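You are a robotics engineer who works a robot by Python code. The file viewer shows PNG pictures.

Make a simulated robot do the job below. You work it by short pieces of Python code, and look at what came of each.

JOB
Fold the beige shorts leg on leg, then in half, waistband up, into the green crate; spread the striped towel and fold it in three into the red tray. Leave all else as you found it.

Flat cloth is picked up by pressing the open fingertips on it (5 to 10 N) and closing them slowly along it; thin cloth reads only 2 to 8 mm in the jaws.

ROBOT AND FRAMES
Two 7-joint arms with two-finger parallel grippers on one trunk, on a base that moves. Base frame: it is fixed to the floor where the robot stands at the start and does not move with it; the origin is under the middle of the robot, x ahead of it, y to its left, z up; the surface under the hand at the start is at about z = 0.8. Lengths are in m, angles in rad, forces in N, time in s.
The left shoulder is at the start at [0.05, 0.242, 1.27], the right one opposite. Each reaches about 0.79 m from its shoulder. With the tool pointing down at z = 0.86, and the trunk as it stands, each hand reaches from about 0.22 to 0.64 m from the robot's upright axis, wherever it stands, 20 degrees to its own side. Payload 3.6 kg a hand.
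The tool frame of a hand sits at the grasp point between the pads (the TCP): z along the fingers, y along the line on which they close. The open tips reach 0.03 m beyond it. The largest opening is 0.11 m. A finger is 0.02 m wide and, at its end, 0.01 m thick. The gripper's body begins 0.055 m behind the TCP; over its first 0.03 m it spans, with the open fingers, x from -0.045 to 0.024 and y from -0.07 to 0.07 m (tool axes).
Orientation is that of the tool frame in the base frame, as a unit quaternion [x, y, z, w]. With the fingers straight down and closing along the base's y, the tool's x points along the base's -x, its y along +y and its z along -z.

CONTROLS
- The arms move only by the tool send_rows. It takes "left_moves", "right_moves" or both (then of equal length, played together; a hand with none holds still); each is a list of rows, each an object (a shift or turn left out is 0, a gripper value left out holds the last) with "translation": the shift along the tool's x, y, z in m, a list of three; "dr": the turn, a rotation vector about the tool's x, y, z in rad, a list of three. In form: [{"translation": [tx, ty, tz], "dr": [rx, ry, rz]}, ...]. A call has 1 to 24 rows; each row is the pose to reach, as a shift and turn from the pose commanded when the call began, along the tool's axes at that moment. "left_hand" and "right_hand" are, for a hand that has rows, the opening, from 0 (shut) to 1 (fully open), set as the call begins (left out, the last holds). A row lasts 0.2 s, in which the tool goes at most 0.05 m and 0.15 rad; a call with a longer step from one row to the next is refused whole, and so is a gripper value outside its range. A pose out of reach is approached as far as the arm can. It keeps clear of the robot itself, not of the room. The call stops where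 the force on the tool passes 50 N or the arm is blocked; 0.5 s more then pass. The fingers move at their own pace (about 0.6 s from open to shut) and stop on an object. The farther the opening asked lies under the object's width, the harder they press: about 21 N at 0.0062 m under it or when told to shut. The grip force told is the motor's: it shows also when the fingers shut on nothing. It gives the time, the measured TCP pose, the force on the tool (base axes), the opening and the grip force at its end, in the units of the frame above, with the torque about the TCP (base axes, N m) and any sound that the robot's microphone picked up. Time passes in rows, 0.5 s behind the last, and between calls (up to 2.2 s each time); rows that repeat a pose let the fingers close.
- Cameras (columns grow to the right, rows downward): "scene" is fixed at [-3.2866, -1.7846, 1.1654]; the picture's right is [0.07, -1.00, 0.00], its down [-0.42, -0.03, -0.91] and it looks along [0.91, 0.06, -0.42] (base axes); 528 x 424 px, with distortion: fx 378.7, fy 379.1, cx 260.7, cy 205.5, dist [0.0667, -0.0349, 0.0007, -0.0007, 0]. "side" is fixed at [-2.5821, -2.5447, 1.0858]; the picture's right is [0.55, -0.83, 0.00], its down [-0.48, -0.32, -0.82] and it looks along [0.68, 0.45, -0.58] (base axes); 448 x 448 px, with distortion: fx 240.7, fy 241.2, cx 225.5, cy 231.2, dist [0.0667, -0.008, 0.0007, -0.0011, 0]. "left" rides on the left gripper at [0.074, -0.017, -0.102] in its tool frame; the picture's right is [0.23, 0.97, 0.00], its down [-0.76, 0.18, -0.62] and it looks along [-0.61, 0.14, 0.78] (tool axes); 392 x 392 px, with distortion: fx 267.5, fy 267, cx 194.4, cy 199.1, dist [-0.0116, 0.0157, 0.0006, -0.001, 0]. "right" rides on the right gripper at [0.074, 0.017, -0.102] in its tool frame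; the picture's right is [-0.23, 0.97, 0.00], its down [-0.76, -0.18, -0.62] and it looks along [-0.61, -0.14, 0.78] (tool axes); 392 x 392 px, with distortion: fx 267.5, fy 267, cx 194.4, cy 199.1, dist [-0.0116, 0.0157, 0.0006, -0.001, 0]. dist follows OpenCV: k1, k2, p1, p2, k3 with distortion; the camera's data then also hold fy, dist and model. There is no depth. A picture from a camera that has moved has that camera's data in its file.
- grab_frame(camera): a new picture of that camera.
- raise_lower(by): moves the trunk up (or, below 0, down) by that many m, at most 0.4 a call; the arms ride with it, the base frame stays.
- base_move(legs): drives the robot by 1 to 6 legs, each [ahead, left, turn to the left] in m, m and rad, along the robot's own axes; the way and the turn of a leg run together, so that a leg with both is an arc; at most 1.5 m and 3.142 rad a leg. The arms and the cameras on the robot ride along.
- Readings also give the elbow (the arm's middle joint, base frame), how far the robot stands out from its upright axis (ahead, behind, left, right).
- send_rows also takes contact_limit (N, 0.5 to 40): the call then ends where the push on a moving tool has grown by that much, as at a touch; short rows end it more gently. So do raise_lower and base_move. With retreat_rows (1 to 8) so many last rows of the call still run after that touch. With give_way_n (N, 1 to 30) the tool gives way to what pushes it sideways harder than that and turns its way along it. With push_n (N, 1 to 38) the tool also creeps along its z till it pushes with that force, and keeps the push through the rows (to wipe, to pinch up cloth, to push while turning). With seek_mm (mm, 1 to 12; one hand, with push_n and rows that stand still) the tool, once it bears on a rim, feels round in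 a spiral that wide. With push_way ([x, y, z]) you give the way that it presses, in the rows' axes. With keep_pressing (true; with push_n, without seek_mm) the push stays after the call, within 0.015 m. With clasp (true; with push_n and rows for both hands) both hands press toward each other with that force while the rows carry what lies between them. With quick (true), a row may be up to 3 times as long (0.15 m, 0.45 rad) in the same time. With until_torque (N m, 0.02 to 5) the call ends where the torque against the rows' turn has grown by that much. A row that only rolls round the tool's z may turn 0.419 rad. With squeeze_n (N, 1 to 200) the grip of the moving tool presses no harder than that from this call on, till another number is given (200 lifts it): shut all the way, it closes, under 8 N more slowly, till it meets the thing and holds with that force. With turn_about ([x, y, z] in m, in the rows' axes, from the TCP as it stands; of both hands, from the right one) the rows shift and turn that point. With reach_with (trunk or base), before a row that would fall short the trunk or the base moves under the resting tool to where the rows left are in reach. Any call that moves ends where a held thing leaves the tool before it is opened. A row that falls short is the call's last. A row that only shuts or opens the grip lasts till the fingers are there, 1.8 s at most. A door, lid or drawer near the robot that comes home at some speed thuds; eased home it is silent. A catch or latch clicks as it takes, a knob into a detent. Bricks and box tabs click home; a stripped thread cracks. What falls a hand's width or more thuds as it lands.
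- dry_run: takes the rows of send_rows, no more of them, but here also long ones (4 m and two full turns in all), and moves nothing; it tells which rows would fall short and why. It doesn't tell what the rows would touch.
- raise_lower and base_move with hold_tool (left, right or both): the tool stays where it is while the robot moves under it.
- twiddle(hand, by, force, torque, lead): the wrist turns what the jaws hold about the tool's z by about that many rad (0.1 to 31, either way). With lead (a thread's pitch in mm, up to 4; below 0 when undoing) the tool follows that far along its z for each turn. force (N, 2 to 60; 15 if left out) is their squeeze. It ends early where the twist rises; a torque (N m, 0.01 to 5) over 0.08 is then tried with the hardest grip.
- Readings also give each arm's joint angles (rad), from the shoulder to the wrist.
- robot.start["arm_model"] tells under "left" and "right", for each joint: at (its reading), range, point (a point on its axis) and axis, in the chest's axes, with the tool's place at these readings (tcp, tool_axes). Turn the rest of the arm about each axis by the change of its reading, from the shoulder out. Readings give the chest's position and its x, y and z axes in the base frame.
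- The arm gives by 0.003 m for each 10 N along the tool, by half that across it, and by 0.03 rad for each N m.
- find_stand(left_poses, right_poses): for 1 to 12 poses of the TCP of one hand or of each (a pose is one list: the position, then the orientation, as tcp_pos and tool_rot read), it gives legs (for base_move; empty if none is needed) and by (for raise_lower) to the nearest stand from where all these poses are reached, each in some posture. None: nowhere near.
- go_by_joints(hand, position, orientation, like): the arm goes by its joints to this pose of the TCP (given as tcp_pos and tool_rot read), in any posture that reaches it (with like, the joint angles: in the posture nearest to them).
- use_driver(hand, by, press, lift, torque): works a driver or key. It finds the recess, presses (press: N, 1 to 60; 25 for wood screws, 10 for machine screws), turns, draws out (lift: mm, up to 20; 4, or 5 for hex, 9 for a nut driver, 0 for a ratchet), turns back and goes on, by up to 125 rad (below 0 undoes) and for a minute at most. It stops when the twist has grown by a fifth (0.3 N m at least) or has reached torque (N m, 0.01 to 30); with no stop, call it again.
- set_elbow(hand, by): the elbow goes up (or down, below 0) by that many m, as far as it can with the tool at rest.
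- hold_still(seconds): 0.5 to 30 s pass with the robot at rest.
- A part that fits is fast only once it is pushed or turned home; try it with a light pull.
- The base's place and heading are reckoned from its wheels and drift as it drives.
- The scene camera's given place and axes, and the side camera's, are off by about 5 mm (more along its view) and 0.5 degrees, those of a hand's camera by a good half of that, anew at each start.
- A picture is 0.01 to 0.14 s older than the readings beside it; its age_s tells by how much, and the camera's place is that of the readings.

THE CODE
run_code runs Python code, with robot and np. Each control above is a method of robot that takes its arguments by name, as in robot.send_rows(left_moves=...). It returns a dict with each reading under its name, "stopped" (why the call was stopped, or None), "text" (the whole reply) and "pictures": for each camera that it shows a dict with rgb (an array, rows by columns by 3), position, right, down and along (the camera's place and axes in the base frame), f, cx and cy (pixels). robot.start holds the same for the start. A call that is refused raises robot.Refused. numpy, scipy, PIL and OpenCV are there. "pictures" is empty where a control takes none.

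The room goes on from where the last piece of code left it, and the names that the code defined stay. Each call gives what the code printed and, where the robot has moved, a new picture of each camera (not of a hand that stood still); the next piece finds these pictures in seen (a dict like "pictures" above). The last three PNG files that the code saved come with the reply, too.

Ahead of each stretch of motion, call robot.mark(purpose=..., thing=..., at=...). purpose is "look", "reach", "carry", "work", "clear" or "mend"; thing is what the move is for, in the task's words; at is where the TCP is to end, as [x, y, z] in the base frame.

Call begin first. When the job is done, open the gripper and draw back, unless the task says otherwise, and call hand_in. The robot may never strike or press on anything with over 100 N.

Request:
begin()

```text
The code runs in /workdir/runs/start0.
clock: 0.0
left_tcp_pos: [0.4107, -0.0186, 1.0688]
left_tool_rot: [0.004, 1.0, -0.001, 0.001]
left_ft_force: [0.0, 0.0, 0.0]
left_wrist_torque: [0.0, 0.0, 0.0]
left_grip_width: 0.11
left_finger_force: 0.1
left_joint angles: [1.419, 0.152, -1.337, 1.679, 2.154, -2.234, 2.267]
left_elbow: [0.355, 0.2609, 1.204]
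right_tcp_pos: [0.3926, -0.4131, 1.0676]
right_tool_rot: [0.0, 1.0, 0.004, -0.003]
right_ft_force: [0.0, 0.0, 0.0]
right_wrist_torque: [0.0, 0.0, 0.0]
right_grip_width: 0.11
right_finger_force: 0.0
right_joint angles: [1.194, -0.363, 1.091, 1.953, 0.759, 2.667, 0.6]
right_elbow: [0.3252, -0.1549, 1.1482]
trunk travel left (down, up): [-0.385, 0.378]
robot x, y, heading: [0.0019, -0.0004, 0.001]
stands out: [0.47, 0.27, 0.32, 0.48]
chest position: [0.0304, -0.0001, 1.2711]
chest axes: [[0.9966, 0.0, -0.0829], [0.0, 1.0, 0.0001], [0.0829, -0.0001, 0.9966]]
at 0 s; pictures: scene, right, left, side
```

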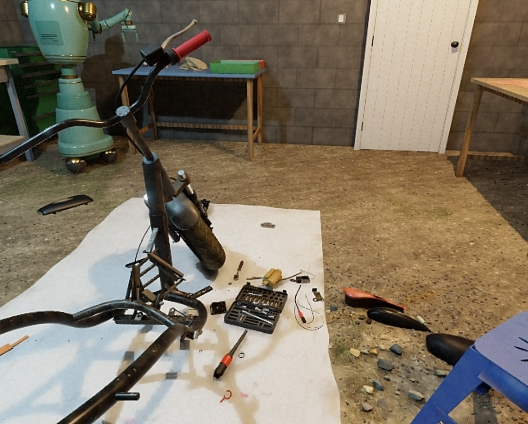

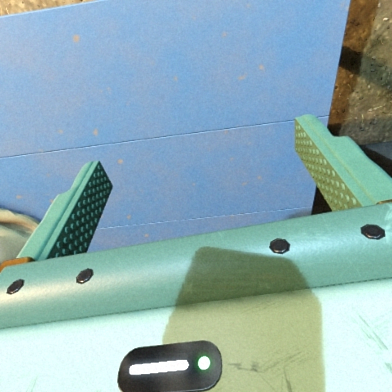

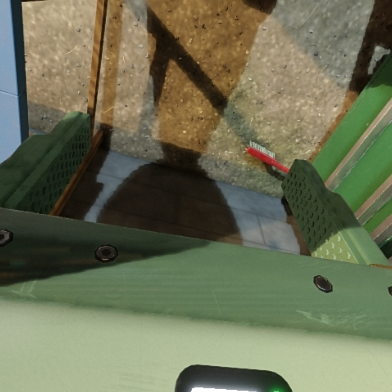

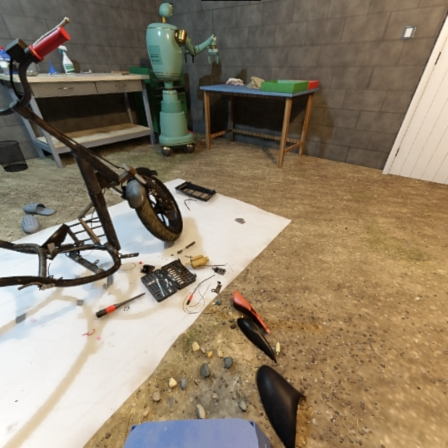

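```python
import cv2, numpy as np
from PIL import Image
print(robot.start.keys())
P=robot.start['pictures']
for k,v in P.items():
    print(k,{a:(b if a!='rgb' else b.shape) for a,b in v.items()})
def crop(im,x0,y0,x1,y1,s,name):
    c=im[y0:y1,x0:x1]
    c=cv2.resize(c,None,fx=s,fy=s,interpolation=cv2.INTER_CUBIC)
    Image.fromarray(c).save(name)
crop(P['scene']['rgb'],90,20,290,170,6,'a.png')
crop(P['side']['rgb'],180,40,340,180,7,'b.png')
print(robot.start['arm_model'])
print(robot.start.get('text'))
```

```text
dict_keys(['stopped', 'text', 'clock', 'left_tcp_pos', 'left_tool_rot', 'left_ft_force', 'left_wrist_torque', 'left_grip_width', 'left_finger_force', 'left_joint angles', 'left_elbow', 'right_tcp_pos', 'right_tool_rot', 'right_ft_force', 'right_wrist_torque', 'right_grip_width', 'right_finger_force', 'right_joint angles', 'right_elbow', 'trunk travel left (down, up)', 'robot x, y, heading', 'stands out', 'chest position', 'chest axes', 'pictures', 'arm_model'])
scene {'position': array([-3.2866, -1.7846,  1.1654]), 'right': array([ 0.0657, -0.9978,  0.    ]), 'down': array([-0.4179, -0.0275, -0.9081]), 'along': array([ 0.9061,  0.0597, -0.4188]), 'f': 378.7, 'cx': 260.7, 'cy': 205.5, 'fy': 379.1, 'dist': array([ 0.0667, -0.0349,  0.0007, -0.0007,  0.    ]), 'model': 'radial', 'age_s': 0.115, 'rgb': (424, 528, 3)}
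right {'position': array([ 0.3197, -0.3961,  1.1711]), 'right': array([0.2257, 0.9742, 0.0057]), 'down': array([ 0.766 , -0.181 ,  0.6168]), 'along': array([ 0.602 , -0.1349, -0.7871]), 'f': 267.5, 'cx': 194.4, 'cy': 199.1, 'fy': 267.0, 'dist': array([-0.0116,  0.0157,  0.0006, -0.001 ,  0.    ]), 'model': 'radial', 'age_s': 0.036, 'rgb': (392, 392, 3)}
left {'position': array([ 0.3373, -0.0348,  1.1713]), 'right': array([-0.2198,  0.9755, -0.0024]), 'down': array([0.7622, 0.1733, 0.6238]), 'along': array([ 0.6089,  0.1353, -0.7816]), 'f': 267.5, 'cx': 194.4, 'cy': 199.1, 'fy': 267.0, 'dist': array([-0.0116,  0.0157,  0.0006, -0.001 ,  0.    ]), 'model': 'radial', 'age_s': 0.024, 'rgb': (392, 392, 3)}
side {'position': array([-2.5821, -2.5447,  1.0858]), 'right': array([ 0.5514, -0.8342,  0.    ]), 'down': array([-0.4802, -0.3174, -0.8177]), 'along': array([ 0.6821,  0.4509, -0.5756]), 'f': 240.7, 'cx': 225.5, 'cy': 231.2, 'fy': 241.2, 'dist': array([ 0.0667, -0.008 ,  0.0007, -0.0011,  0.    ]), 'model': 'radial', 'age_s': 0.109, 'rgb': (448, 448, 3)}
{'left': {'at': [1.4186, 0.15097, -1.33745, 1.67953, 2.15304, -2.23472, 2.26701], 'range': [[-1.15192, 2.96706], [-0.40143, 2.56563], [-2.56563, 2.56563], [0.03491, 2.51327], [-2.86234, 2.86234], [-2.86234, 2.86234], [-3.00197, 3.00197]], 'point': [[0.0193, 0.1738, 0.0002], [0.0193, 0.2418, 0.0002], [0.1108, 0.2559, -0.0138], [0.3295, 0.2607, -0.0404], [0.3651, 0.1724, -0.0237], [0.3793, -0.0181, 0.0197], [0.3839, -0.0182, -0.0351]], 'axis': [[0.0, -1.0, 0.0001], [0.1512, 0.0001, 0.9885], [-0.9773, -0.1504, 0.1495], [-0.1127, -0.2286, -0.967], [-0.0726, 0.9725, -0.2215], [-0.6993, 0.5626, 0.441], [-0.0848, 0.0027, 0.9964]], 'slides': [False, False, False, False, False, False, False], 'tcp': [0.3954, -0.0186, -0.1696], 'tool_axes':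 [[-0.9964, 0.0089, -0.0848], [0.0091, 1.0, -0.0019], [0.0848, -0.0027, -0.9964]]}, 'right': {'at': [1.19381, -0.3625, 1.09013, 1.9539, 0.75904, 2.66721, 0.59987], 'range': [[-1.15192, 2.96706], [-0.40143, 2.56563], [-2.56563, 2.56563], [0.03491, 2.51327], [-2.86234, 2.86234], [-2.86234, 2.86234], [-3.00197, 3.00197]], 'point': [[0.0193, -0.1736, 0.0002], [0.0193, -0.2416, 0.0002], [0.1007, -0.2084, -0.0319], [0.3041, -0.1551, -0.0978], [0.3422, -0.2377, -0.065], [0.3626, -0.4142, 0.0173], [0.3668, -0.4138, -0.0376]], 'axis': [[0.0, -1.0, 0.0001], [-0.3677, -0.0001, -0.93], [0.8695, 0.3547, -0.3438], [-0.1735, -0.4323, -0.8849], [0.1039, -0.9015, 0.4201], [0.5266, -0.7111, -0.4658], [0.0771, 0.0067, -0.997]], 'slides': [False, False, False, False, False, False, False], 'tcp': [0.3772, -0.4129, -0.1722], 'tool_axes': [[-0.997, -0.0004, -0.0771], [-0.0009, 1.0, 0.0067], [0.0771, 0.0067, -0.997]]}}
clock: 0.0
left_tcp_pos: [0.4107, -0.0186, 1.0688]
left_tool_rot: [0.004, 1.0, -0.001, 0.001]
left_ft_force: [0.0, 0.0, 0.0]
left_wrist_torque: [0.0, 0.0, 0.0]
left_grip_width: 0.11
left_finger_force: 0.1
left_joint angles: [1.419, 0.152, -1.337, 1.679, 2.154, -2.234, 2.267]
left_elbow: [0.355, 0.2609, 1.204]
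right_tcp_pos: [0.3926, -0.4131, 1.0676]
right_tool_rot: [0.0, 1.0, 0.004, -0.003]
right_ft_force: [0.0, 0.0, 0.0]
right_wrist_torque: [0.0, 0.0, 0.0]
right_grip_width: 0.11
right_finger_force: 0.0
right_joint angles: [1.194, -0.363, 1.091, 1.953, 0.759, 2.667, 0.6]
right_elbow: [0.3252, -0.1549, 1.1482]
trunk travel left (down, up): [-0.385, 0.378]
robot x, y, heading: [0.0019, -0.0004, 0.001]
stands out: [0.47, 0.27, 0.32, 0.48]
chest position: [0.0304, -0.0001, 1.2711]
chest axes: [[0.9966, 0.0, -0.0829], [0.0, 1.0, 0.0001], [0.0829, -0.0001, 0.9966]]
at 0 s; pictures: a.png, b.png
```

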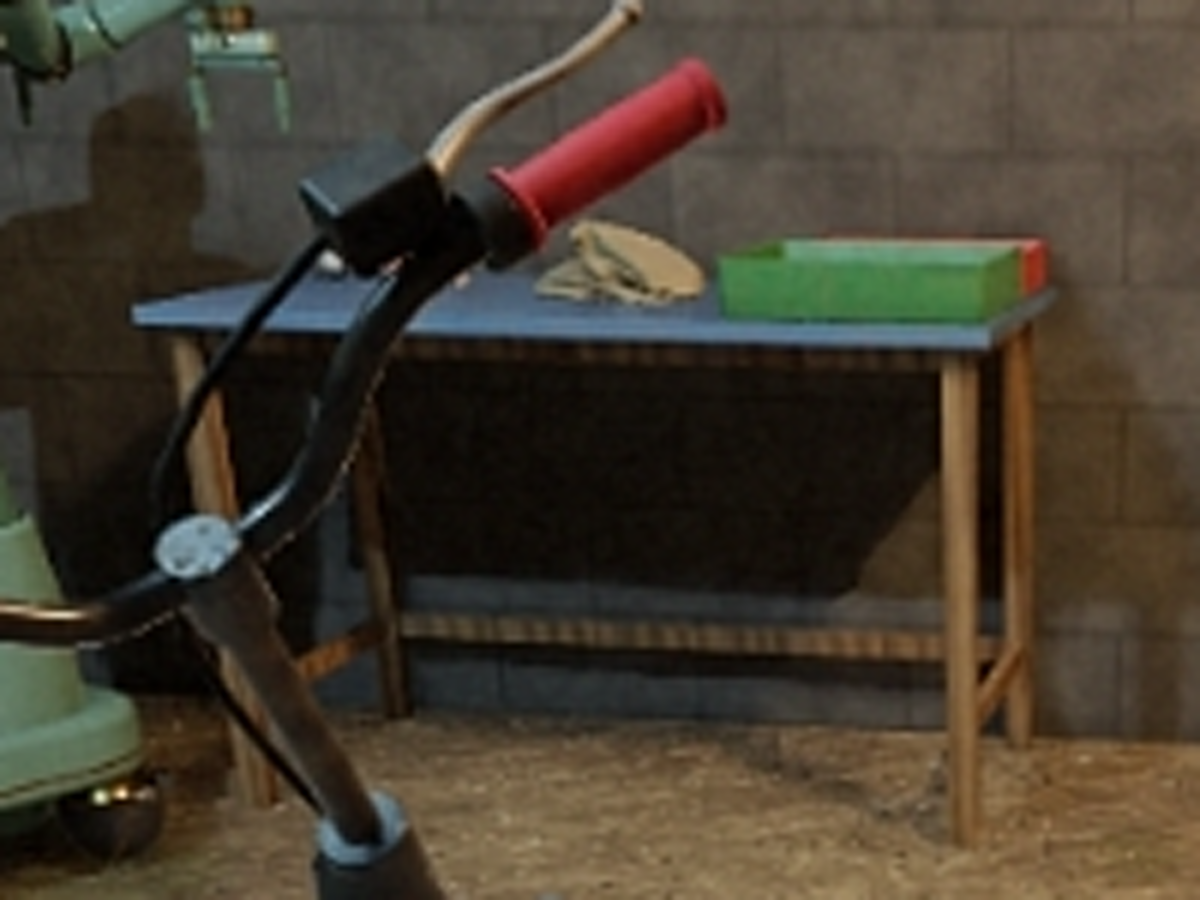

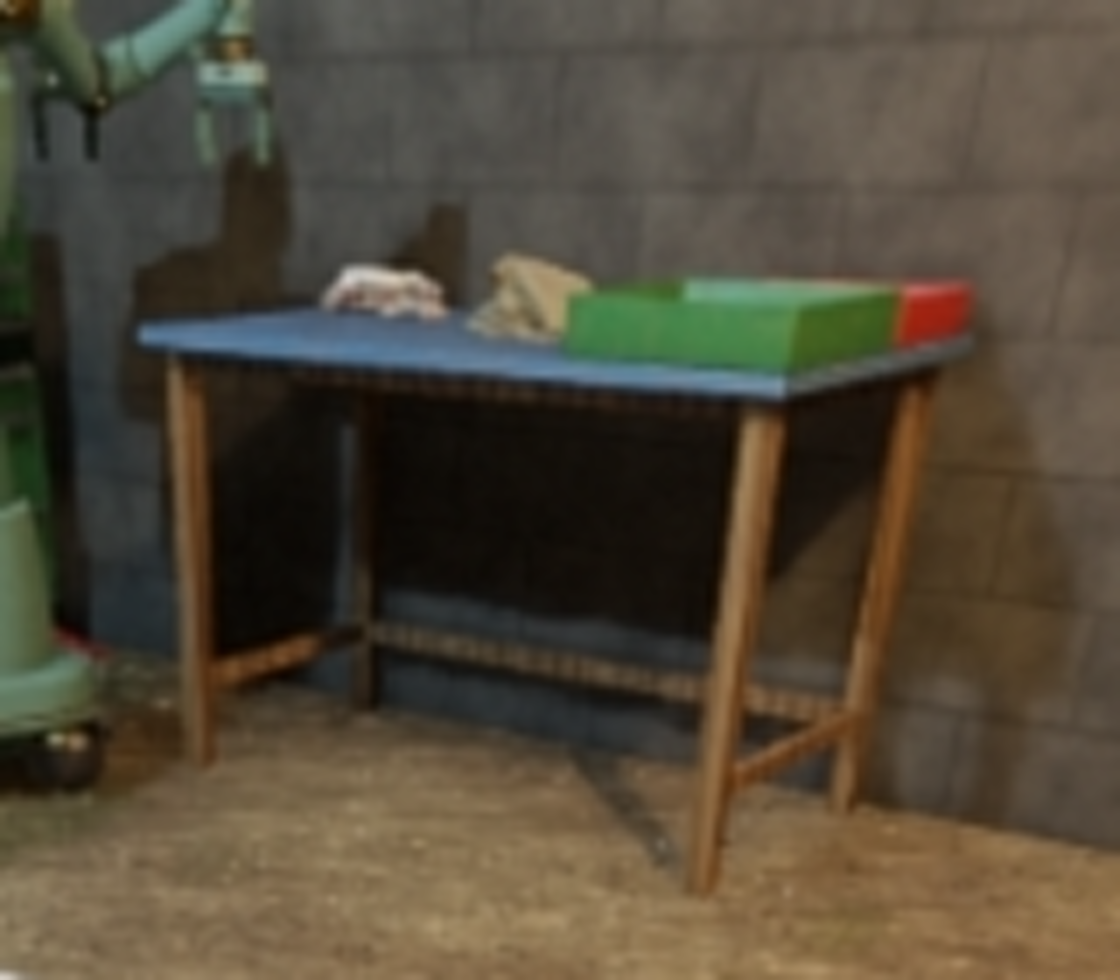

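```python
from scipy.spatial.transform import Rotation as Rot
def Kof(c): return np.array([[c['f'],0,c['cx']],[0,c.get('fy',c['f']),c['cy']],[0,0,1.]])
def ray(c,u,v):
    p=cv2.undistortPoints(np.array([[[u,v]]],float),Kof(c),np.array(c['dist'],float))[0,0]
    d=p[0]*np.array(c['right'])+p[1]*np.array(c['down'])+np.array(c['along'])
    return np.array(c['position']),d/np.linalg.norm(d)
def onz(c,u,v,z):
    o,d=ray(c,u,v); return o+d*(z-o[2])/d[2]
def proj(c,X):
    X=np.atleast_2d(X)-np.array(c['position'])
    Q=np.stack([X@np.array(c['right']),X@np.array(c['down']),X@np.array(c['along'])],1)
    uv,_=cv2.projectPoints(Q.reshape(-1,1,3),np.zeros(3),np.zeros(3),Kof(c),np.array(c['dist'],float))
    uv=uv.reshape(-1,2); uv[Q[:,2]<=0.01]=-1e4
    return uv
def tri(*obs):
    A=np.zeros((3,3));b=np.zeros(3);R=[]
    for c,u,v in obs:
        o,d=ray(c,u,v);M=np.eye(3)-np.outer(d,d);A+=M;b+=M@o;R.append((o,M))
    X=np.linalg.solve(A,b)
    return X,[round(float(np.linalg.norm(M@(X-o))),4) for o,M in R]
np.set_printoptions(precision=4,suppress=True)
S=P['scene'];D=P['side']
def sa(x,y): return (S,90+(x+.5)/6-.5,20+(y+.5)/6-.5)
def sb(x,y): return (D,180+(x+.5)/7-.5,40+(y+.5)/7-.5)
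pts={'tbl near-left':((133,306),(139,326)),'tbl near-right':((990,330),(783,378)),'tbl far-right':((1057,289),(974,337)),
'leg nl':((262,806),(203,765)),'leg nr':((966,846),(703,895)),'leg fr':((1020,746),(843,812)),'leg fl':((398,716),(366,708)),
'crate top nl':((720,260),(568,295)),'crate top nr':((985,264),(795,309)),'crate top fr':((1020,248),(897,291)),'crate bot nr':((983,322),(790,369)),'crate bot nl':((722,316),(568,355)),'crate top fl':((783,242),(686,281)),'tray top fr':((1046,241),(972,286)),'shorts top':((590,222),(512,254))}
for k,(a,b) in pts.items(): print(k,*tri(sa(*a),sb(*b)))
R=P['right'];L=P['left']
for uv in [(351,0),(328,118)]: print('R edge',onz(R,*uv,0.8))
for uv in [(20,0),(28,130)]: print('L edge',onz(L,*uv,0.8))
```

```text
tbl near-left [ 0.4244 -0.1384  0.7878] [0.0147, 0.0147]
tbl near-right [ 0.2642 -1.4967  0.7893] [0.0127, 0.0127]
tbl far-right [ 1.0317 -1.5547  0.7811] [0.0118, 0.0118]
leg nl [ 0.4964 -0.1912 -0.0396] [0.0134, 0.0134]
leg nr [ 0.3777 -1.443  -0.045 ] [0.0141, 0.0141]
leg fr [ 0.9899 -1.493  -0.0455] [0.0182, 0.0182]
leg fl [ 1.1132 -0.2352 -0.0431] [0.0162, 0.0162]
crate top nl [ 0.3615 -1.0802  0.8743] [0.0129, 0.0129]
crate top nr [ 0.2985 -1.4871  0.8747] [0.0151, 0.0151]
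crate top fr [ 0.6844 -1.5123  0.8713] [0.0134, 0.0134]
crate bot nr [ 0.3323 -1.4806  0.7937] [0.0125, 0.0125]
crate bot nl [ 0.3945 -1.0721  0.7908] [0.014, 0.014]
crate top fl [ 0.7601 -1.111   0.8719] [0.0138, 0.0138]
tray top fr [ 1.0256 -1.535   0.858 ] [0.0141, 0.0141]
shorts top [ 0.6644 -0.8117  0.907 ] [0.0121, 0.0121]
R edge [ 0.3683 -0.2257  0.8   ]
R edge [ 0.5035 -0.24    0.8   ]
L edge [ 0.3925 -0.2217  0.8   ]
L edge [ 0.5533 -0.2385  0.8   ]
at 0 s; pictures: none, as the robot has not moved
```

```python
for uv in [(0,12),(90,0),(0,158),(295,120),(105,229),(300,199),(20,215)]: print('R',uv,onz(R,*uv,0.8))
for n,uv in {'black tray a':(38,211),'black tray b':(92,199),'sheet c1':(133,198),'sheet c2':(320,211),'rag':(268,225),'base wheel':(75,172),'base wheel2':(110,163),'door l':(355,149),'door r':(445,153),'tbl2 leg':(458,177)}.items(): print(n,onz(S,*uv,-0.03))
crop(R['rgb'],0,0,392,392,2.5,'a.png')
crop(S['rgb'],0,0,200,230,4,'b.png')
crop(D['rgb'],110,0,260,170,6,'c.png')
```

```text
R (0, 12) [ 0.2907 -0.6124  0.8   ]
R (90, 0) [ 0.3026 -0.5088  0.8   ]
R (0, 158) [ 0.4536 -0.7372  0.8   ]
R (295, 120) [ 0.4958 -0.2863  0.8   ]
R (105, 229) [ 0.6353 -0.6439  0.8   ]
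R (300, 199) [ 0.6463 -0.2776  0.8   ]
R (20, 215) [ 0.5659 -0.7803  0.8   ]
black tray a [-0.8977 -0.026  -0.03  ]
black tray b [-0.6654 -0.305  -0.03  ]
sheet c1 [-0.6258 -0.6094 -0.03  ]
sheet c2 [-0.7673 -2.0523 -0.03  ]
rag [-1.0117 -1.6843 -0.03  ]
base wheel [-0.0801  0.1311 -0.03  ]
base wheel2 [ 0.1973 -0.0719 -0.03  ]
door l [ 0.8562 -2.5571 -0.03  ]
door r [ 0.7505 -3.4719 -0.03  ]
tbl2 leg [ 0.0167 -3.3184 -0.03  ]
at 0 s; pictures: a.png, b.png, c.png
```

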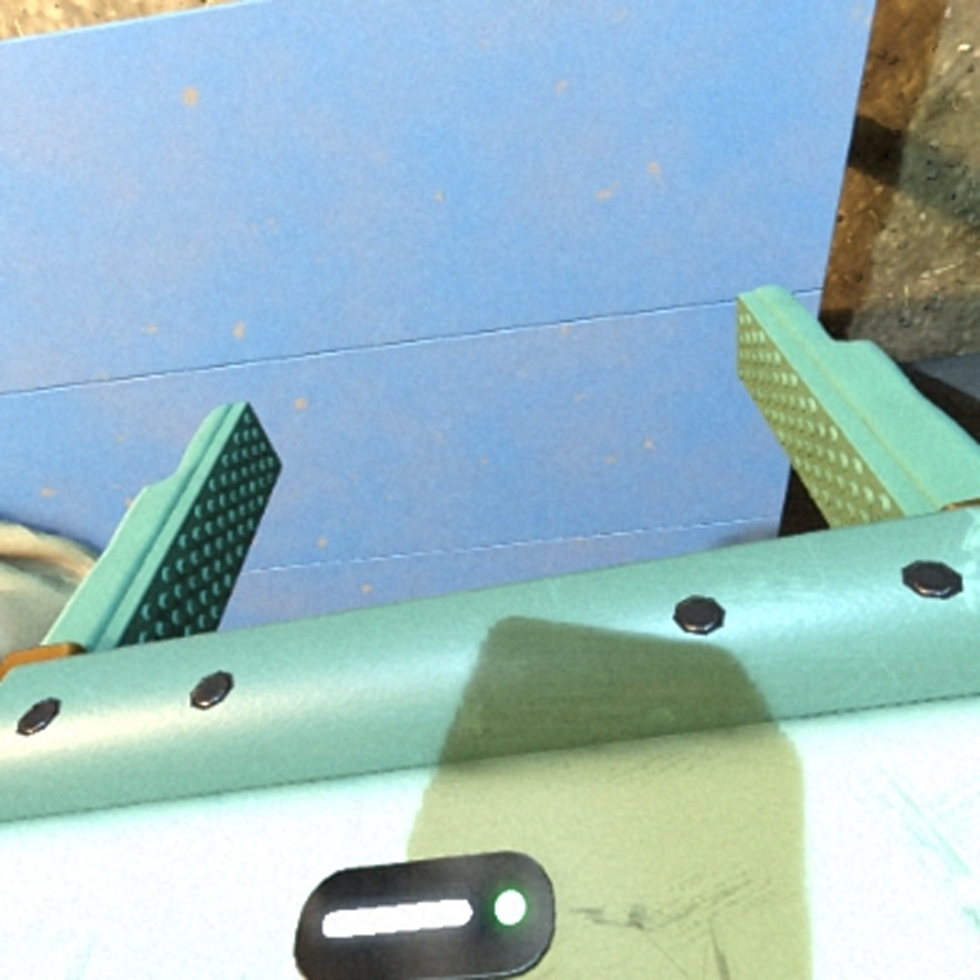

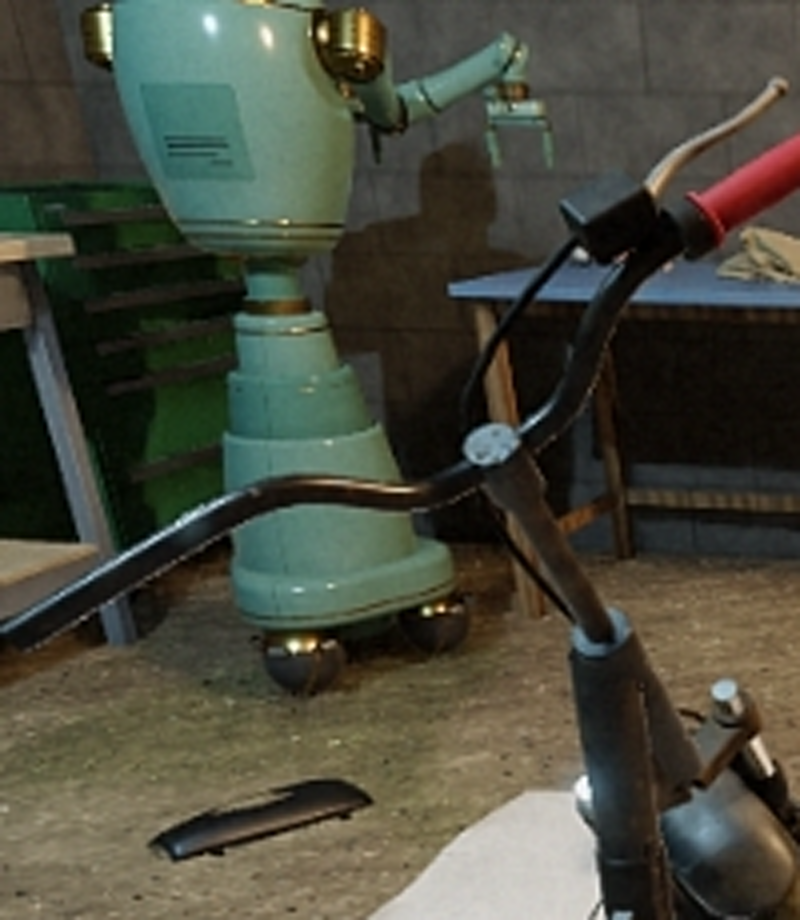

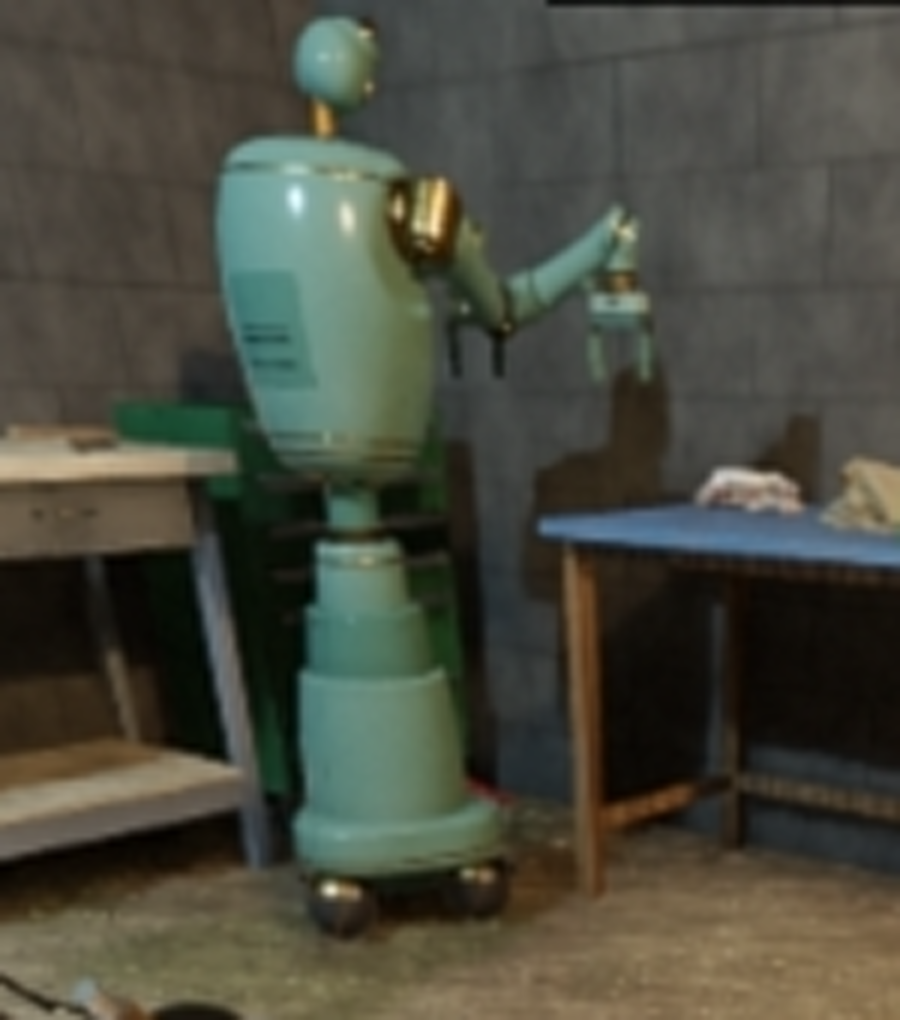

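```python
from scipy.spatial.transform import Slerp
ST={'r':robot.start}
def upd(r):
    ST['r']={**ST['r'],**{k:v for k,v in r.items() if k!='pictures'}}; return r
def pose(h):
    r=ST['r']; return np.array(r[h+'_tcp_pos'],float),Rot.from_quat(r[h+'_tool_rot'])
DOWN=Rot.from_quat([0,1,0,0])
def ori(yaw=0,pitch=0,roll=0):
    # degrees; yaw about base z; pitch>0: fingers lean ahead (along yawed x); roll>0: fingers lean to yawed left
    return Rot.from_euler('z',yaw,degrees=True)*Rot.from_euler('y',-pitch,degrees=True)*Rot.from_euler('x',roll,degrees=True)*DOWN
def torows(h,poses,ref=None):
    p0,R0=ref or pose(h)
    return [{'translation':[float(x) for x in R0.inv().apply(p-p0)],'dr':[float(x) for x in (R0.inv()*R).as_rotvec()]} for p,R in poses]
def show(r,extra=()):
    s=''
    for h in ('left','right'):
        if h+'_tcp_pos' in r:
            s+=f"{h}: p={np.round(r[h+'_tcp_pos'],4)} F={r.get(h+'_ft_force')} w={r.get(h+'_grip_width')} ff={r.get(h+'_finger_force')} elb={r.get(h+'_elbow')} q={r.get(h+'_joint angles')}\n"
    print(s+f"t={r.get('clock')} stopped={r.get('stopped')} base={r.get('robot x, y, heading')} chest={r.get('chest position')}")
    known=('clock','left_','right_','trunk travel','robot x','stands out','chest')
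    for l in r['text'].split('\n'):
        if not l.startswith(known): print('  >',l)
def base_to(x,y,th):
    bx,by,bt=ST['r']['robot x, y, heading']
    d=th-bt; v=Rot.from_euler('z',-(bt+d/2)).apply([x-bx,y-by,0])[:2]
    if abs(d)>1e-6: v=v*(d/2)/np.sin(d/2)
    return [float(v[0]),float(v[1]),float(d)]
for z in (1.2,1.3,1.38):
    r=robot.dry_run(left_moves=torows('left',[(np.array([0.44,0.2,z]),ori())]),right_moves=torows('right',[(np.array([0.44,-0.2,z]),ori())]))
    print(z,r['text'])
```

```text
1.2 right hand would fall short: row 1 (row 1: joint 2, 6 at its end (1 is at the shoulder); short by 0.225 m and 0.0 rad; another posture of the arm reaches the last pose; with reach_with the robot looks for a place from which the rows are in reach)
1.3 right hand would fall short: row 1 (row 1: joint 2, 6 at its end (1 is at the shoulder); short by 0.281 m and 0.0 rad; another posture of the arm reaches the last pose; with reach_with the robot looks for a place from which the rows are in reach)
1.38 left hand would fall short: row 1 (row 1: joint 5 at its end (1 is at the shoulder); short by 0.093 m and 0.0 rad; another posture of the arm reaches the last pose; with reach_with the robot looks for a place from which the rows are in reach)
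right hand would fall short: row 1 (row 1: joint 2, 6 at its end (1 is at the shoulder); short by 0.335 m and 0.0 rad; another posture of the arm reaches the last pose; with reach_with the robot looks for a place from which the rows are in reach)
at 0 s; pictures: scene, side
```

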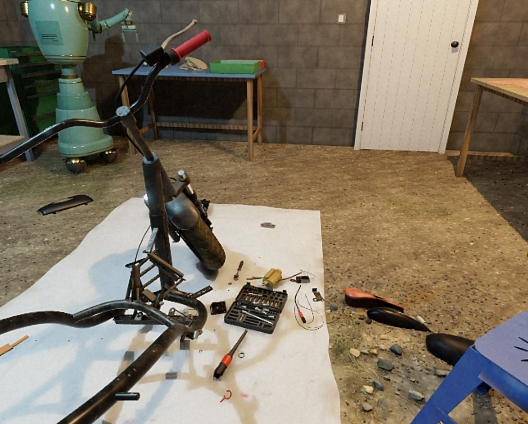

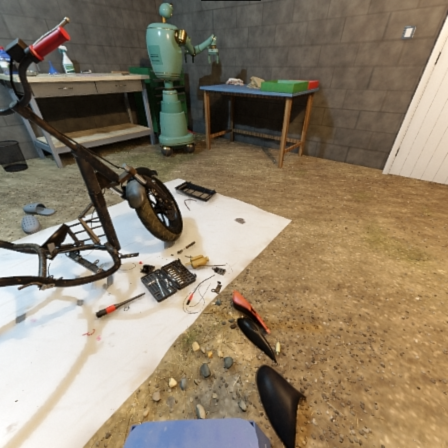

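```python
from scipy.optimize import least_squares
AM=robot.start['arm_model']
def rodr(a,t):
    K=np.array([[0,-a[2],a[1]],[a[2],0,-a[0]],[-a[1],a[0],0]]);return np.eye(3)+np.sin(t)*K+(1-np.cos(t))*K@K
for h in AM:
    m=AM[h]; m['A']=np.array(m['axis']);m['A']/=np.linalg.norm(m['A'],axis=1)[:,None];m['Pt']=np.array(m['point']);m['rg']=np.array(m['range'])
    m['R0']=Rot.from_matrix(np.array(m['tool_axes']).T).as_matrix()
def chest(r=None):
    r=r or ST['r']; return np.array(r['chest position']),Rot.from_matrix(np.array(r['chest axes']).T).as_matrix()
def fk(h,q,ch=None,full=False):
    m=AM[h];cp,cR=ch or chest();R=cR.copy();t=cp.copy();pts=[];axs=[]
    for i in range(7):
        pts.append(R@m['Pt'][i]+t);axs.append(R@m['A'][i])
        Ri=rodr(m['A'][i],q[i]-m['at'][i]);t=t+R@(m['Pt'][i]-Ri@m['Pt'][i]);R=R@Ri
    p=R@np.array(m['tcp'])+t;RR=R@m['R0']
    return (p,RR,np.array(pts),np.array(axs)) if full else (p,RR)
def ik(h,p,R,q0,ch=None,it=80,cen=0.1):
    m=AM[h];q=np.array(q0,float);lo,hi=m['rg'].T;mid=(lo+hi)/2;half=(hi-lo)/2;Rm=R.as_matrix()
    for k in range(it):
        pp,RR,pts,axs=fk(h,q,ch,True)
        e=np.r_[p-pp,0.3*Rot.from_matrix(Rm@RR.T).as_rotvec()]
        J=np.vstack([np.cross(axs,pp-pts).T,0.3*axs.T])
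        Ji=J.T@np.linalg.inv(J@J.T+1e-4*np.eye(6))
        g=-((q-mid)/half)**5*cen*(k<it-10)
        dq=Ji@e+(np.eye(7)-Ji@J)@g
        dq*=min(1,0.3/max(1e-9,np.abs(dq).max()))
        q=np.clip(q+dq,lo+0.02,hi-0.02)
    pp,RR,pts,axs=fk(h,q,ch,True)
    e=np.r_[p-pp,0.3*Rot.from_matrix(Rm@RR.T).as_rotvec()]
    return q,np.linalg.norm(e),np.min(np.minimum(q-lo,hi-q)),pts[3]
for h in AM: print(fk(h,ST['r'][h+'_joint angles'])[0])
rng=np.random.default_rng(0)
for h,s in (('left',1),('right',-1)):
  for p in ([0.44,0.2*s,1.25],[0.45,0.2*s,0.83]):
    print(h,p);got=[]
    for k in range(14):
        lo,hi=AM[h]['rg'].T
        q,e,mg,el=ik(h,np.array(p),ori(),rng.uniform(lo,hi)*0.8,it=150,cen=0.3)
        if e<1e-3 and not any(np.abs(q-g).max()<0.4 for g in got): got.append(q);print('  ',q.round(2),round(mg,2),el.round(2))
```

```text
[ 0.4106 -0.0184  1.0695]
[ 0.3922 -0.4127  1.0679]
left [0.44, 0.2, 1.25]
   [ 2.28  0.71 -1.86  1.76 -1.74  1.98 -2.81] 0.19 [0.26 0.43 1.41]
   [-0.72  2.47  1.08  1.76  2.72 -1.83  1.5 ] 0.09 [0.25 0.42 1.44]
left [0.45, 0.2, 0.83]
   [ 1.39  0.59 -2.02  1.53 -2.12  1.15 -2.39] 0.54 [0.31 0.39 1.19]
   [ 0.89  0.61 -1.26  1.53  1.47 -1.66  1.37] 0.98 [0.25 0.4  1.09]
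right [0.44, -0.2, 1.25]
   [-0.72  2.47  1.08  1.76  2.72 -1.83  1.5 ] 0.09 [ 0.25 -0.42  1.44]
   [ 2.21  0.73 -1.76  1.76  2.7  -2.07  1.71] 0.16 [ 0.27 -0.43  1.4 ]
   [ 2.28  0.71 -1.86  1.76 -1.74  1.98 -2.81] 0.19 [ 0.26 -0.43  1.41]
right [0.45, -0.2, 0.83]
   [ 0.37 -0.22  0.11  1.53  2.09  2.24  2.23] 0.18 [ 0.16 -0.18  0.99]
   [ 0.91  0.62 -1.29  1.53  1.48 -1.64  1.37] 0.98 [ 0.25 -0.4   1.09]
   [ 1.39  0.59 -2.02  1.53 -2.12  1.15 -2.39] 0.54 [ 0.31 -0.39  1.19]
at 0 s; pictures: none, as the robot has not moved
```

```python
def path_samples(ways,step=0.04,rstep=0.12,ease=True,smooth=0.0,n=None):
    # ways: {hand:[(p,R),...]} incl. start, same length; returns {hand:[(p,R)..]} excl. start
    hs=list(ways);m=len(ways[hs[0]]);c=[0.]
    for i in range(1,m):
        c.append(c[-1]+max(1e-4,max(max(np.linalg.norm(ways[h][i][0]-ways[h][i-1][0])/step,(ways[h][i-1][1].inv()*ways[h][i][1]).magnitude()/rstep) for h in hs)))
    c=np.array(c);T=c[-1]
    N=n or int(np.ceil(T))+(1 if ease and T>1.5 else 0)
    w=np.ones(N)
    if ease and N>2: w[0]=w[-1]=0.5
    ts=np.cumsum(w)/w.sum()*T; ts[-1]=T
    out={}
    for h in hs:
        Pp=np.array([x[0] for x in ways[h]]);sl=Slerp(c,Rot.concatenate([x[1] for x in ways[h]]))
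        f=lambda t:np.array([np.interp(t,c,Pp[:,j]) for j in range(3)])
        o=[]
        for t in ts:
            s=min(smooth,t,T-t)
            o.append((np.mean([f(t+a*s) for a in np.linspace(-1,1,9)],0),sl(min(t,T))))
        out[h]=o
    return out
def move(left=None,right=None,lh=None,rh=None,step=0.04,rstep=0.12,smooth=1.0,dry=False,hold=0,quiet=False,ease=True,**kw):
    ways={}
    for h,w in (('left',left),('right',right)):
        if w is not None:
            if isinstance(w,tuple): w=[w]
            ways[h]=[pose(h)]+[(np.array(p,float),R) for p,R in w]
    sm=path_samples(ways,step,rstep,ease,smooth)
    for h in sm: sm[h]+= [sm[h][-1]]*hold
    N=len(next(iter(sm.values())))
    if dry:
        k=int(np.ceil(N/24));idx=list(range(N-1,-1,-k))[::-1]
        r=robot.dry_run(**{h+'_moves':torows(h,[sm[h][i] for i in idx]) for h in sm});print('dry',N,r['text']);return r
    nc=int(np.ceil(N/24));per=int(np.ceil(N/nc))
    for i in range(0,N,per):
        a={h+'_moves':torows(h,sm[h][i:i+per]) for h in sm}
        if lh is not None and i==0: a['left_hand']=lh
        if rh is not None and i==0: a['right_hand']=rh
        r=upd(robot.send_rows(**a,**kw))
        if r['stopped']: break
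    if not quiet: show(r)
    return r
TH=np.radians(-5.7);O=np.array([0.332,-0.222,0])
def T(u,v,z=0): return O+Rot.from_euler('z',TH).apply([u,v,z])
def Ti(p): return Rot.from_euler('z',-TH).apply(np.array(p)-O)
pl=np.array([0.42,0.18,1.17]);pr=np.array([0.42,-0.17,1.17])
q,e,mg,el=ik('right',pr,ori(0,8),[1.4,0.5,-1.4,1.7,2.1,-2.1,1.8]);print(q,e,mg,el)
robot.mark(purpose='look',thing='beige shorts and striped towel',at=[float(x) for x in pl])
move(left=(pl,ori(0,12)))
robot.mark(purpose='look',thing='beige shorts',at=[float(x) for x in pr])
r=upd(robot.go_by_joints(hand='right',position=list(map(float,pr)),orientation=list(map(float,ori(0,8).as_quat())),like=list(map(float,q))));show(r)
b=T(-0.30,-0.48)
robot.mark(purpose='reach',thing='beige shorts',at=[float(x) for x in T(0.12,-0.65,1.17)])
r=upd(robot.base_move(legs=[base_to(b[0],b[1],TH)]));show(r)
```

```text
[ 1.9926  0.765  -1.6751  2.0478  2.3061 -1.862   1.8645] 2.532610003616649e-16 0.46542037379139556 [ 0.2819 -0.4368  1.3485]
left: p=[0.4203 0.1803 1.1703] F=[0.0, 0.1, 0.1] w=0.11 ff=0.1 elb=[0.292, 0.4399, 1.2629] q=[1.581, 0.773, -1.18, 2.11, 2.349, -2.318, 2.143]
right: p=[ 0.3925 -0.4135  1.0678] F=[0.0, 0.1, -0.1] w=0.11 ff=0.1 elb=[0.3261, -0.155, 1.1491] q=[1.199, -0.361, 1.093, 1.953, 0.756, 2.667, 0.599]
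t=1.9 stopped=None base=[0.0019, -0.0004, 0.001] chest=[0.0303, -0.0001, 1.2703]
  > left joints allow a turn about the tool's z of: [5.411, -1.571]
left: p=[0.4203 0.1801 1.1701] F=[0.2, 0.1, 0.3] w=0.11 ff=0.3 elb=[0.292, 0.4399, 1.2629] q=[1.58, 0.771, -1.182, 2.108, 2.347, -2.32, 2.145]
right: p=[ 0.4207 -0.17    1.1702] F=[0.2, 0.1, 0.0] w=0.11 ff=0.0 elb=[0.2799, -0.4361, 1.3529] q=[2.018, 0.763, -1.703, 2.047, 2.306, -1.838, 1.847]
t=9.8 stopped=None base=[0.0019, -0.0004, 0.001] chest=[0.0302, 0.0, 1.271]
left: p=[ 0.4282 -0.516   1.1701] F=[0.0, -0.1, -0.1] w=0.11 ff=0.0 elb=[0.3209, -0.2461, 1.2629] q=[1.58, 0.771, -1.18, 2.108, 2.347, -2.32, 2.145]
right: p=[ 0.4003 -0.8652  1.1694] F=[-0.1, 0.0, 0.1] w=0.11 ff=0.2 elb=[0.24, -1.1188, 1.353] q=[2.018, 0.763, -1.703, 2.047, 2.306, -1.836, 1.848]
t=14.3 stopped=None base=[-0.0032, -0.6643, -0.081] chest=[0.0252, -0.6642, 1.2711]
at 14 s; pictures: scene, right, left, side
```

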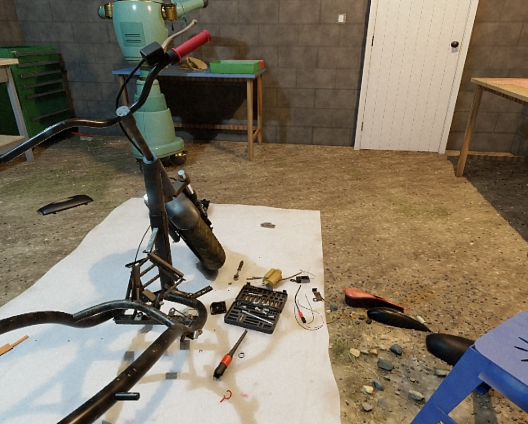

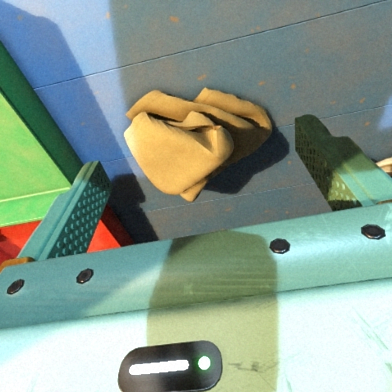

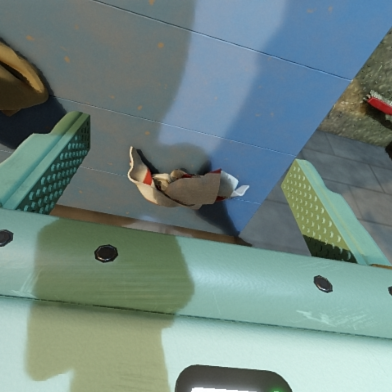

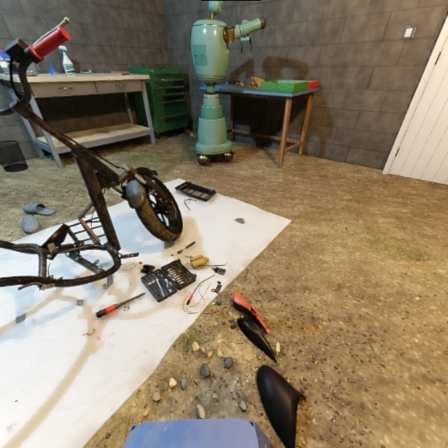

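```python
from PIL import ImageDraw
def grab(cam,n=4):
    fs=[robot.grab_frame(camera=cam)['pictures'][cam] for _ in range(n)]
    c=dict(fs[-1]);c['rgb']=np.mean([f['rgb'].astype(float) for f in fs],0).round().astype(np.uint8);return c
def ortho(c,z=0.8,u=(-0.05,0.85),v=(-1.0,0.05),res=0.001,grid=0.1,name=None,gain=1.0):
    us=np.arange(u[1],u[0],-res);vs=np.arange(v[1],v[0],-res);V,U=np.meshgrid(vs,us)
    X=T(0,0,0)+Rot.from_euler('z',TH).apply(np.stack([U.ravel(),V.ravel(),np.full(U.size,z)],1))
    Q=X-np.array(c['position']);x=Q@np.array(c['right']);y=Q@np.array(c['down']);zz=Q@np.array(c['along'])
    x=x/zz;y=y/zz;r2=x*x+y*y;k1,k2,p1,p2,k3=c['dist'];f=1+k1*r2+k2*r2*r2
    px=(x*f+2*p1*x*y+p2*(r2+2*x*x))*c['f']+c['cx'];py=(y*f+p1*(r2+2*y*y)+2*p2*x*y)*c['fy']+c['cy']
    px[(zz<0.01)|(r2>2)]=-100
    im=cv2.remap(c['rgb'],px.reshape(U.shape).astype(np.float32),py.reshape(U.shape).astype(np.float32),cv2.INTER_CUBIC)
    im=Image.fromarray(np.clip(im*gain,0,255).astype(np.uint8))
    if grid:
        d=ImageDraw.Draw(im,'RGBA')
        for a in np.arange(np.ceil(u[0]/grid)*grid,u[1],grid):
            yy=(u[1]-a)/res;d.line([(0,yy),(im.width,yy)],fill=(255,255,255,60));d.text((2,yy+1),f'{a:.2f}',fill=(255,255,0))
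        for a in np.arange(np.ceil(v[0]/grid)*grid,v[1],grid):
            xx=(v[1]-a)/res;d.line([(xx,0),(xx,im.height)],fill=(255,255,255,60));d.text((xx+2,2),f'{a:.2f}',fill=(255,255,0))
    if name: im.save(name)
    return im
def zoom(c,x0,y0,x1,y1,s,name=None,gamma=1.0,tick=10,rot=False):
    im=c['rgb'][y0:y1,x0:x1]
    im=(255*(im/255.)**gamma).astype(np.uint8)
    im=cv2.resize(im,None,fx=s,fy=s,interpolation=cv2.INTER_CUBIC)
    if rot: im=im[::-1,::-1]
    im=Image.fromarray(np.ascontiguousarray(im));d=ImageDraw.Draw(im)
    for x in range(int(np.ceil(x0/tick)*tick),x1,tick):
        xx=(x-x0+.5)*s; xx=im.width-xx if rot else xx; d.line([(xx,0),(xx,6)],fill=(255,255,0));d.text((xx+2,6),str(x),fill=(255,255,0))
    for y in range(int(np.ceil(y0/tick)*tick),y1,tick):
        yy=(y-y0+.5)*s; yy=im.height-yy if rot else yy; d.line([(0,yy),(6,yy)],fill=(255,255,0));d.text((8,yy-5),str(y),fill=(255,255,0))
    if name: im.save(name)
    return im
R1=grab('right');L1=grab('left')
zoom(R1,110,70,290,215,6,'a.png');zoom(L1,115,130,260,225,7,'b.png',gamma=0.7)
a=ortho(R1,v=(-1.2,0.05),res=0.0015);b=ortho(L1,v=(-1.2,0.05),res=0.0015,gain=1.3)
w=Image.new('RGB',(a.width,a.height*2));w.paste(a,(0,0));w.paste(b,(0,a.height));w.save('c.png')
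```

```text
at 14 s; pictures: a.png, b.png, c.png
```

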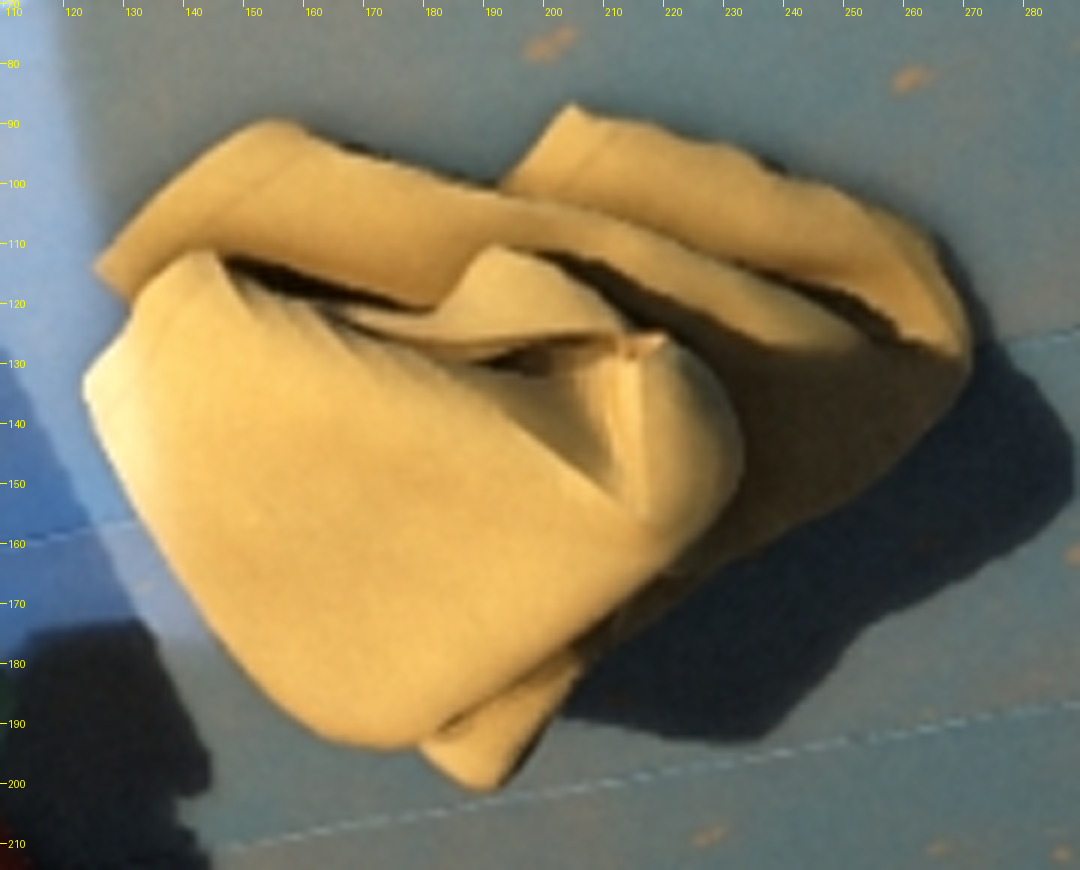

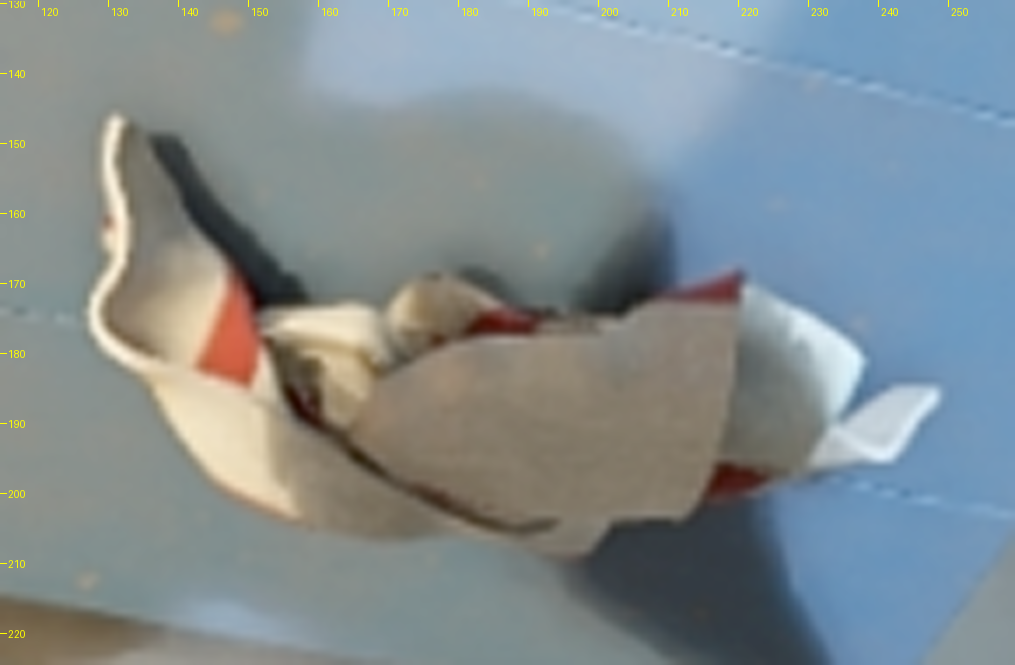

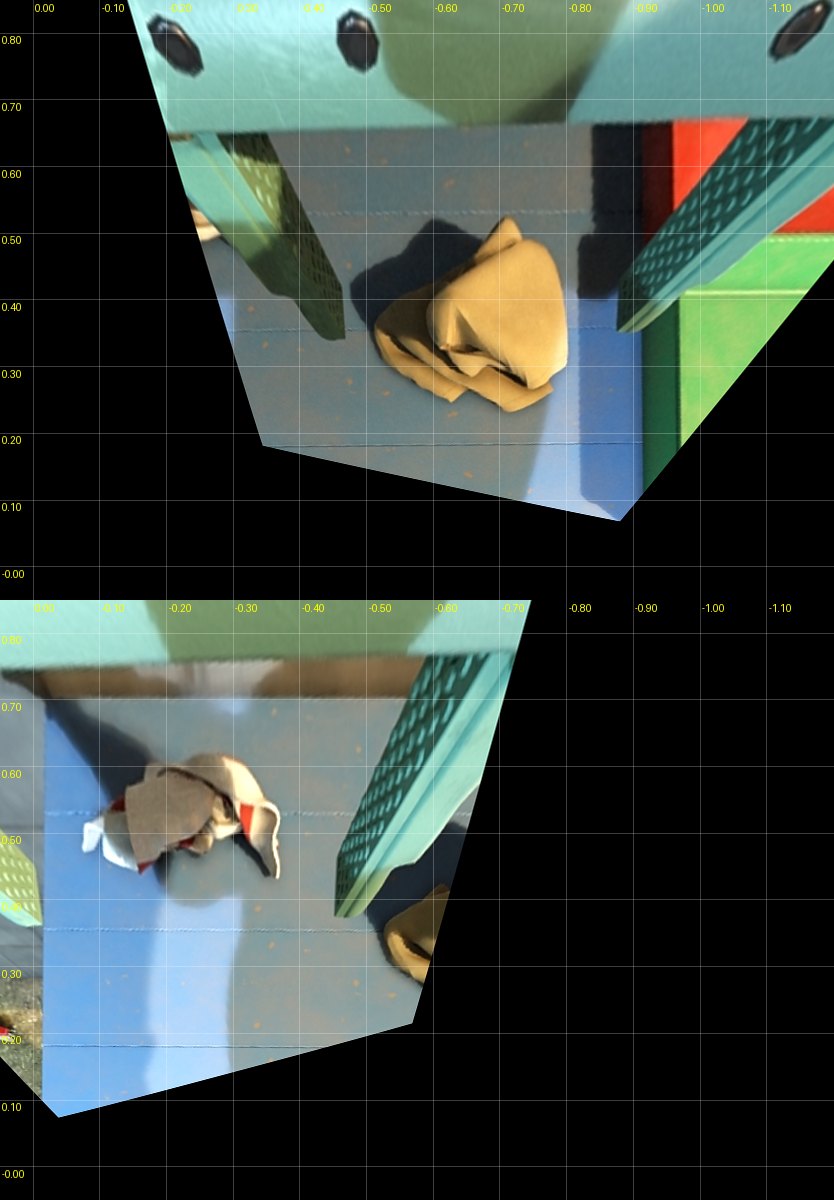

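```python
R1=grab('right',12)
def enh(c,x0,y0,x1,y1,s,name=None,sig=4,k=4,tick=10,rot=False):
    g=c['rgb'].astype(float)[:,:,:2].mean(2)+4
    lg=np.log(g);hp=lg-cv2.GaussianBlur(lg,(0,0),sig)
    im=np.clip(128+255*k*hp,0,255).astype(np.uint8)
    return zoom({'rgb':np.dstack([im]*3)},x0,y0,x1,y1,s,name,tick=tick,rot=rot)
enh(R1,110,70,290,215,6,'a.png',sig=2.5,k=5)
zoom(L1,0,20,70,130,8,'b.png',gamma=0.6)
D1=grab('side',6);zoom(D1,225,60,330,110,10,'c.png')
```

```text
at 14 s; pictures: a.png, b.png, c.png
```

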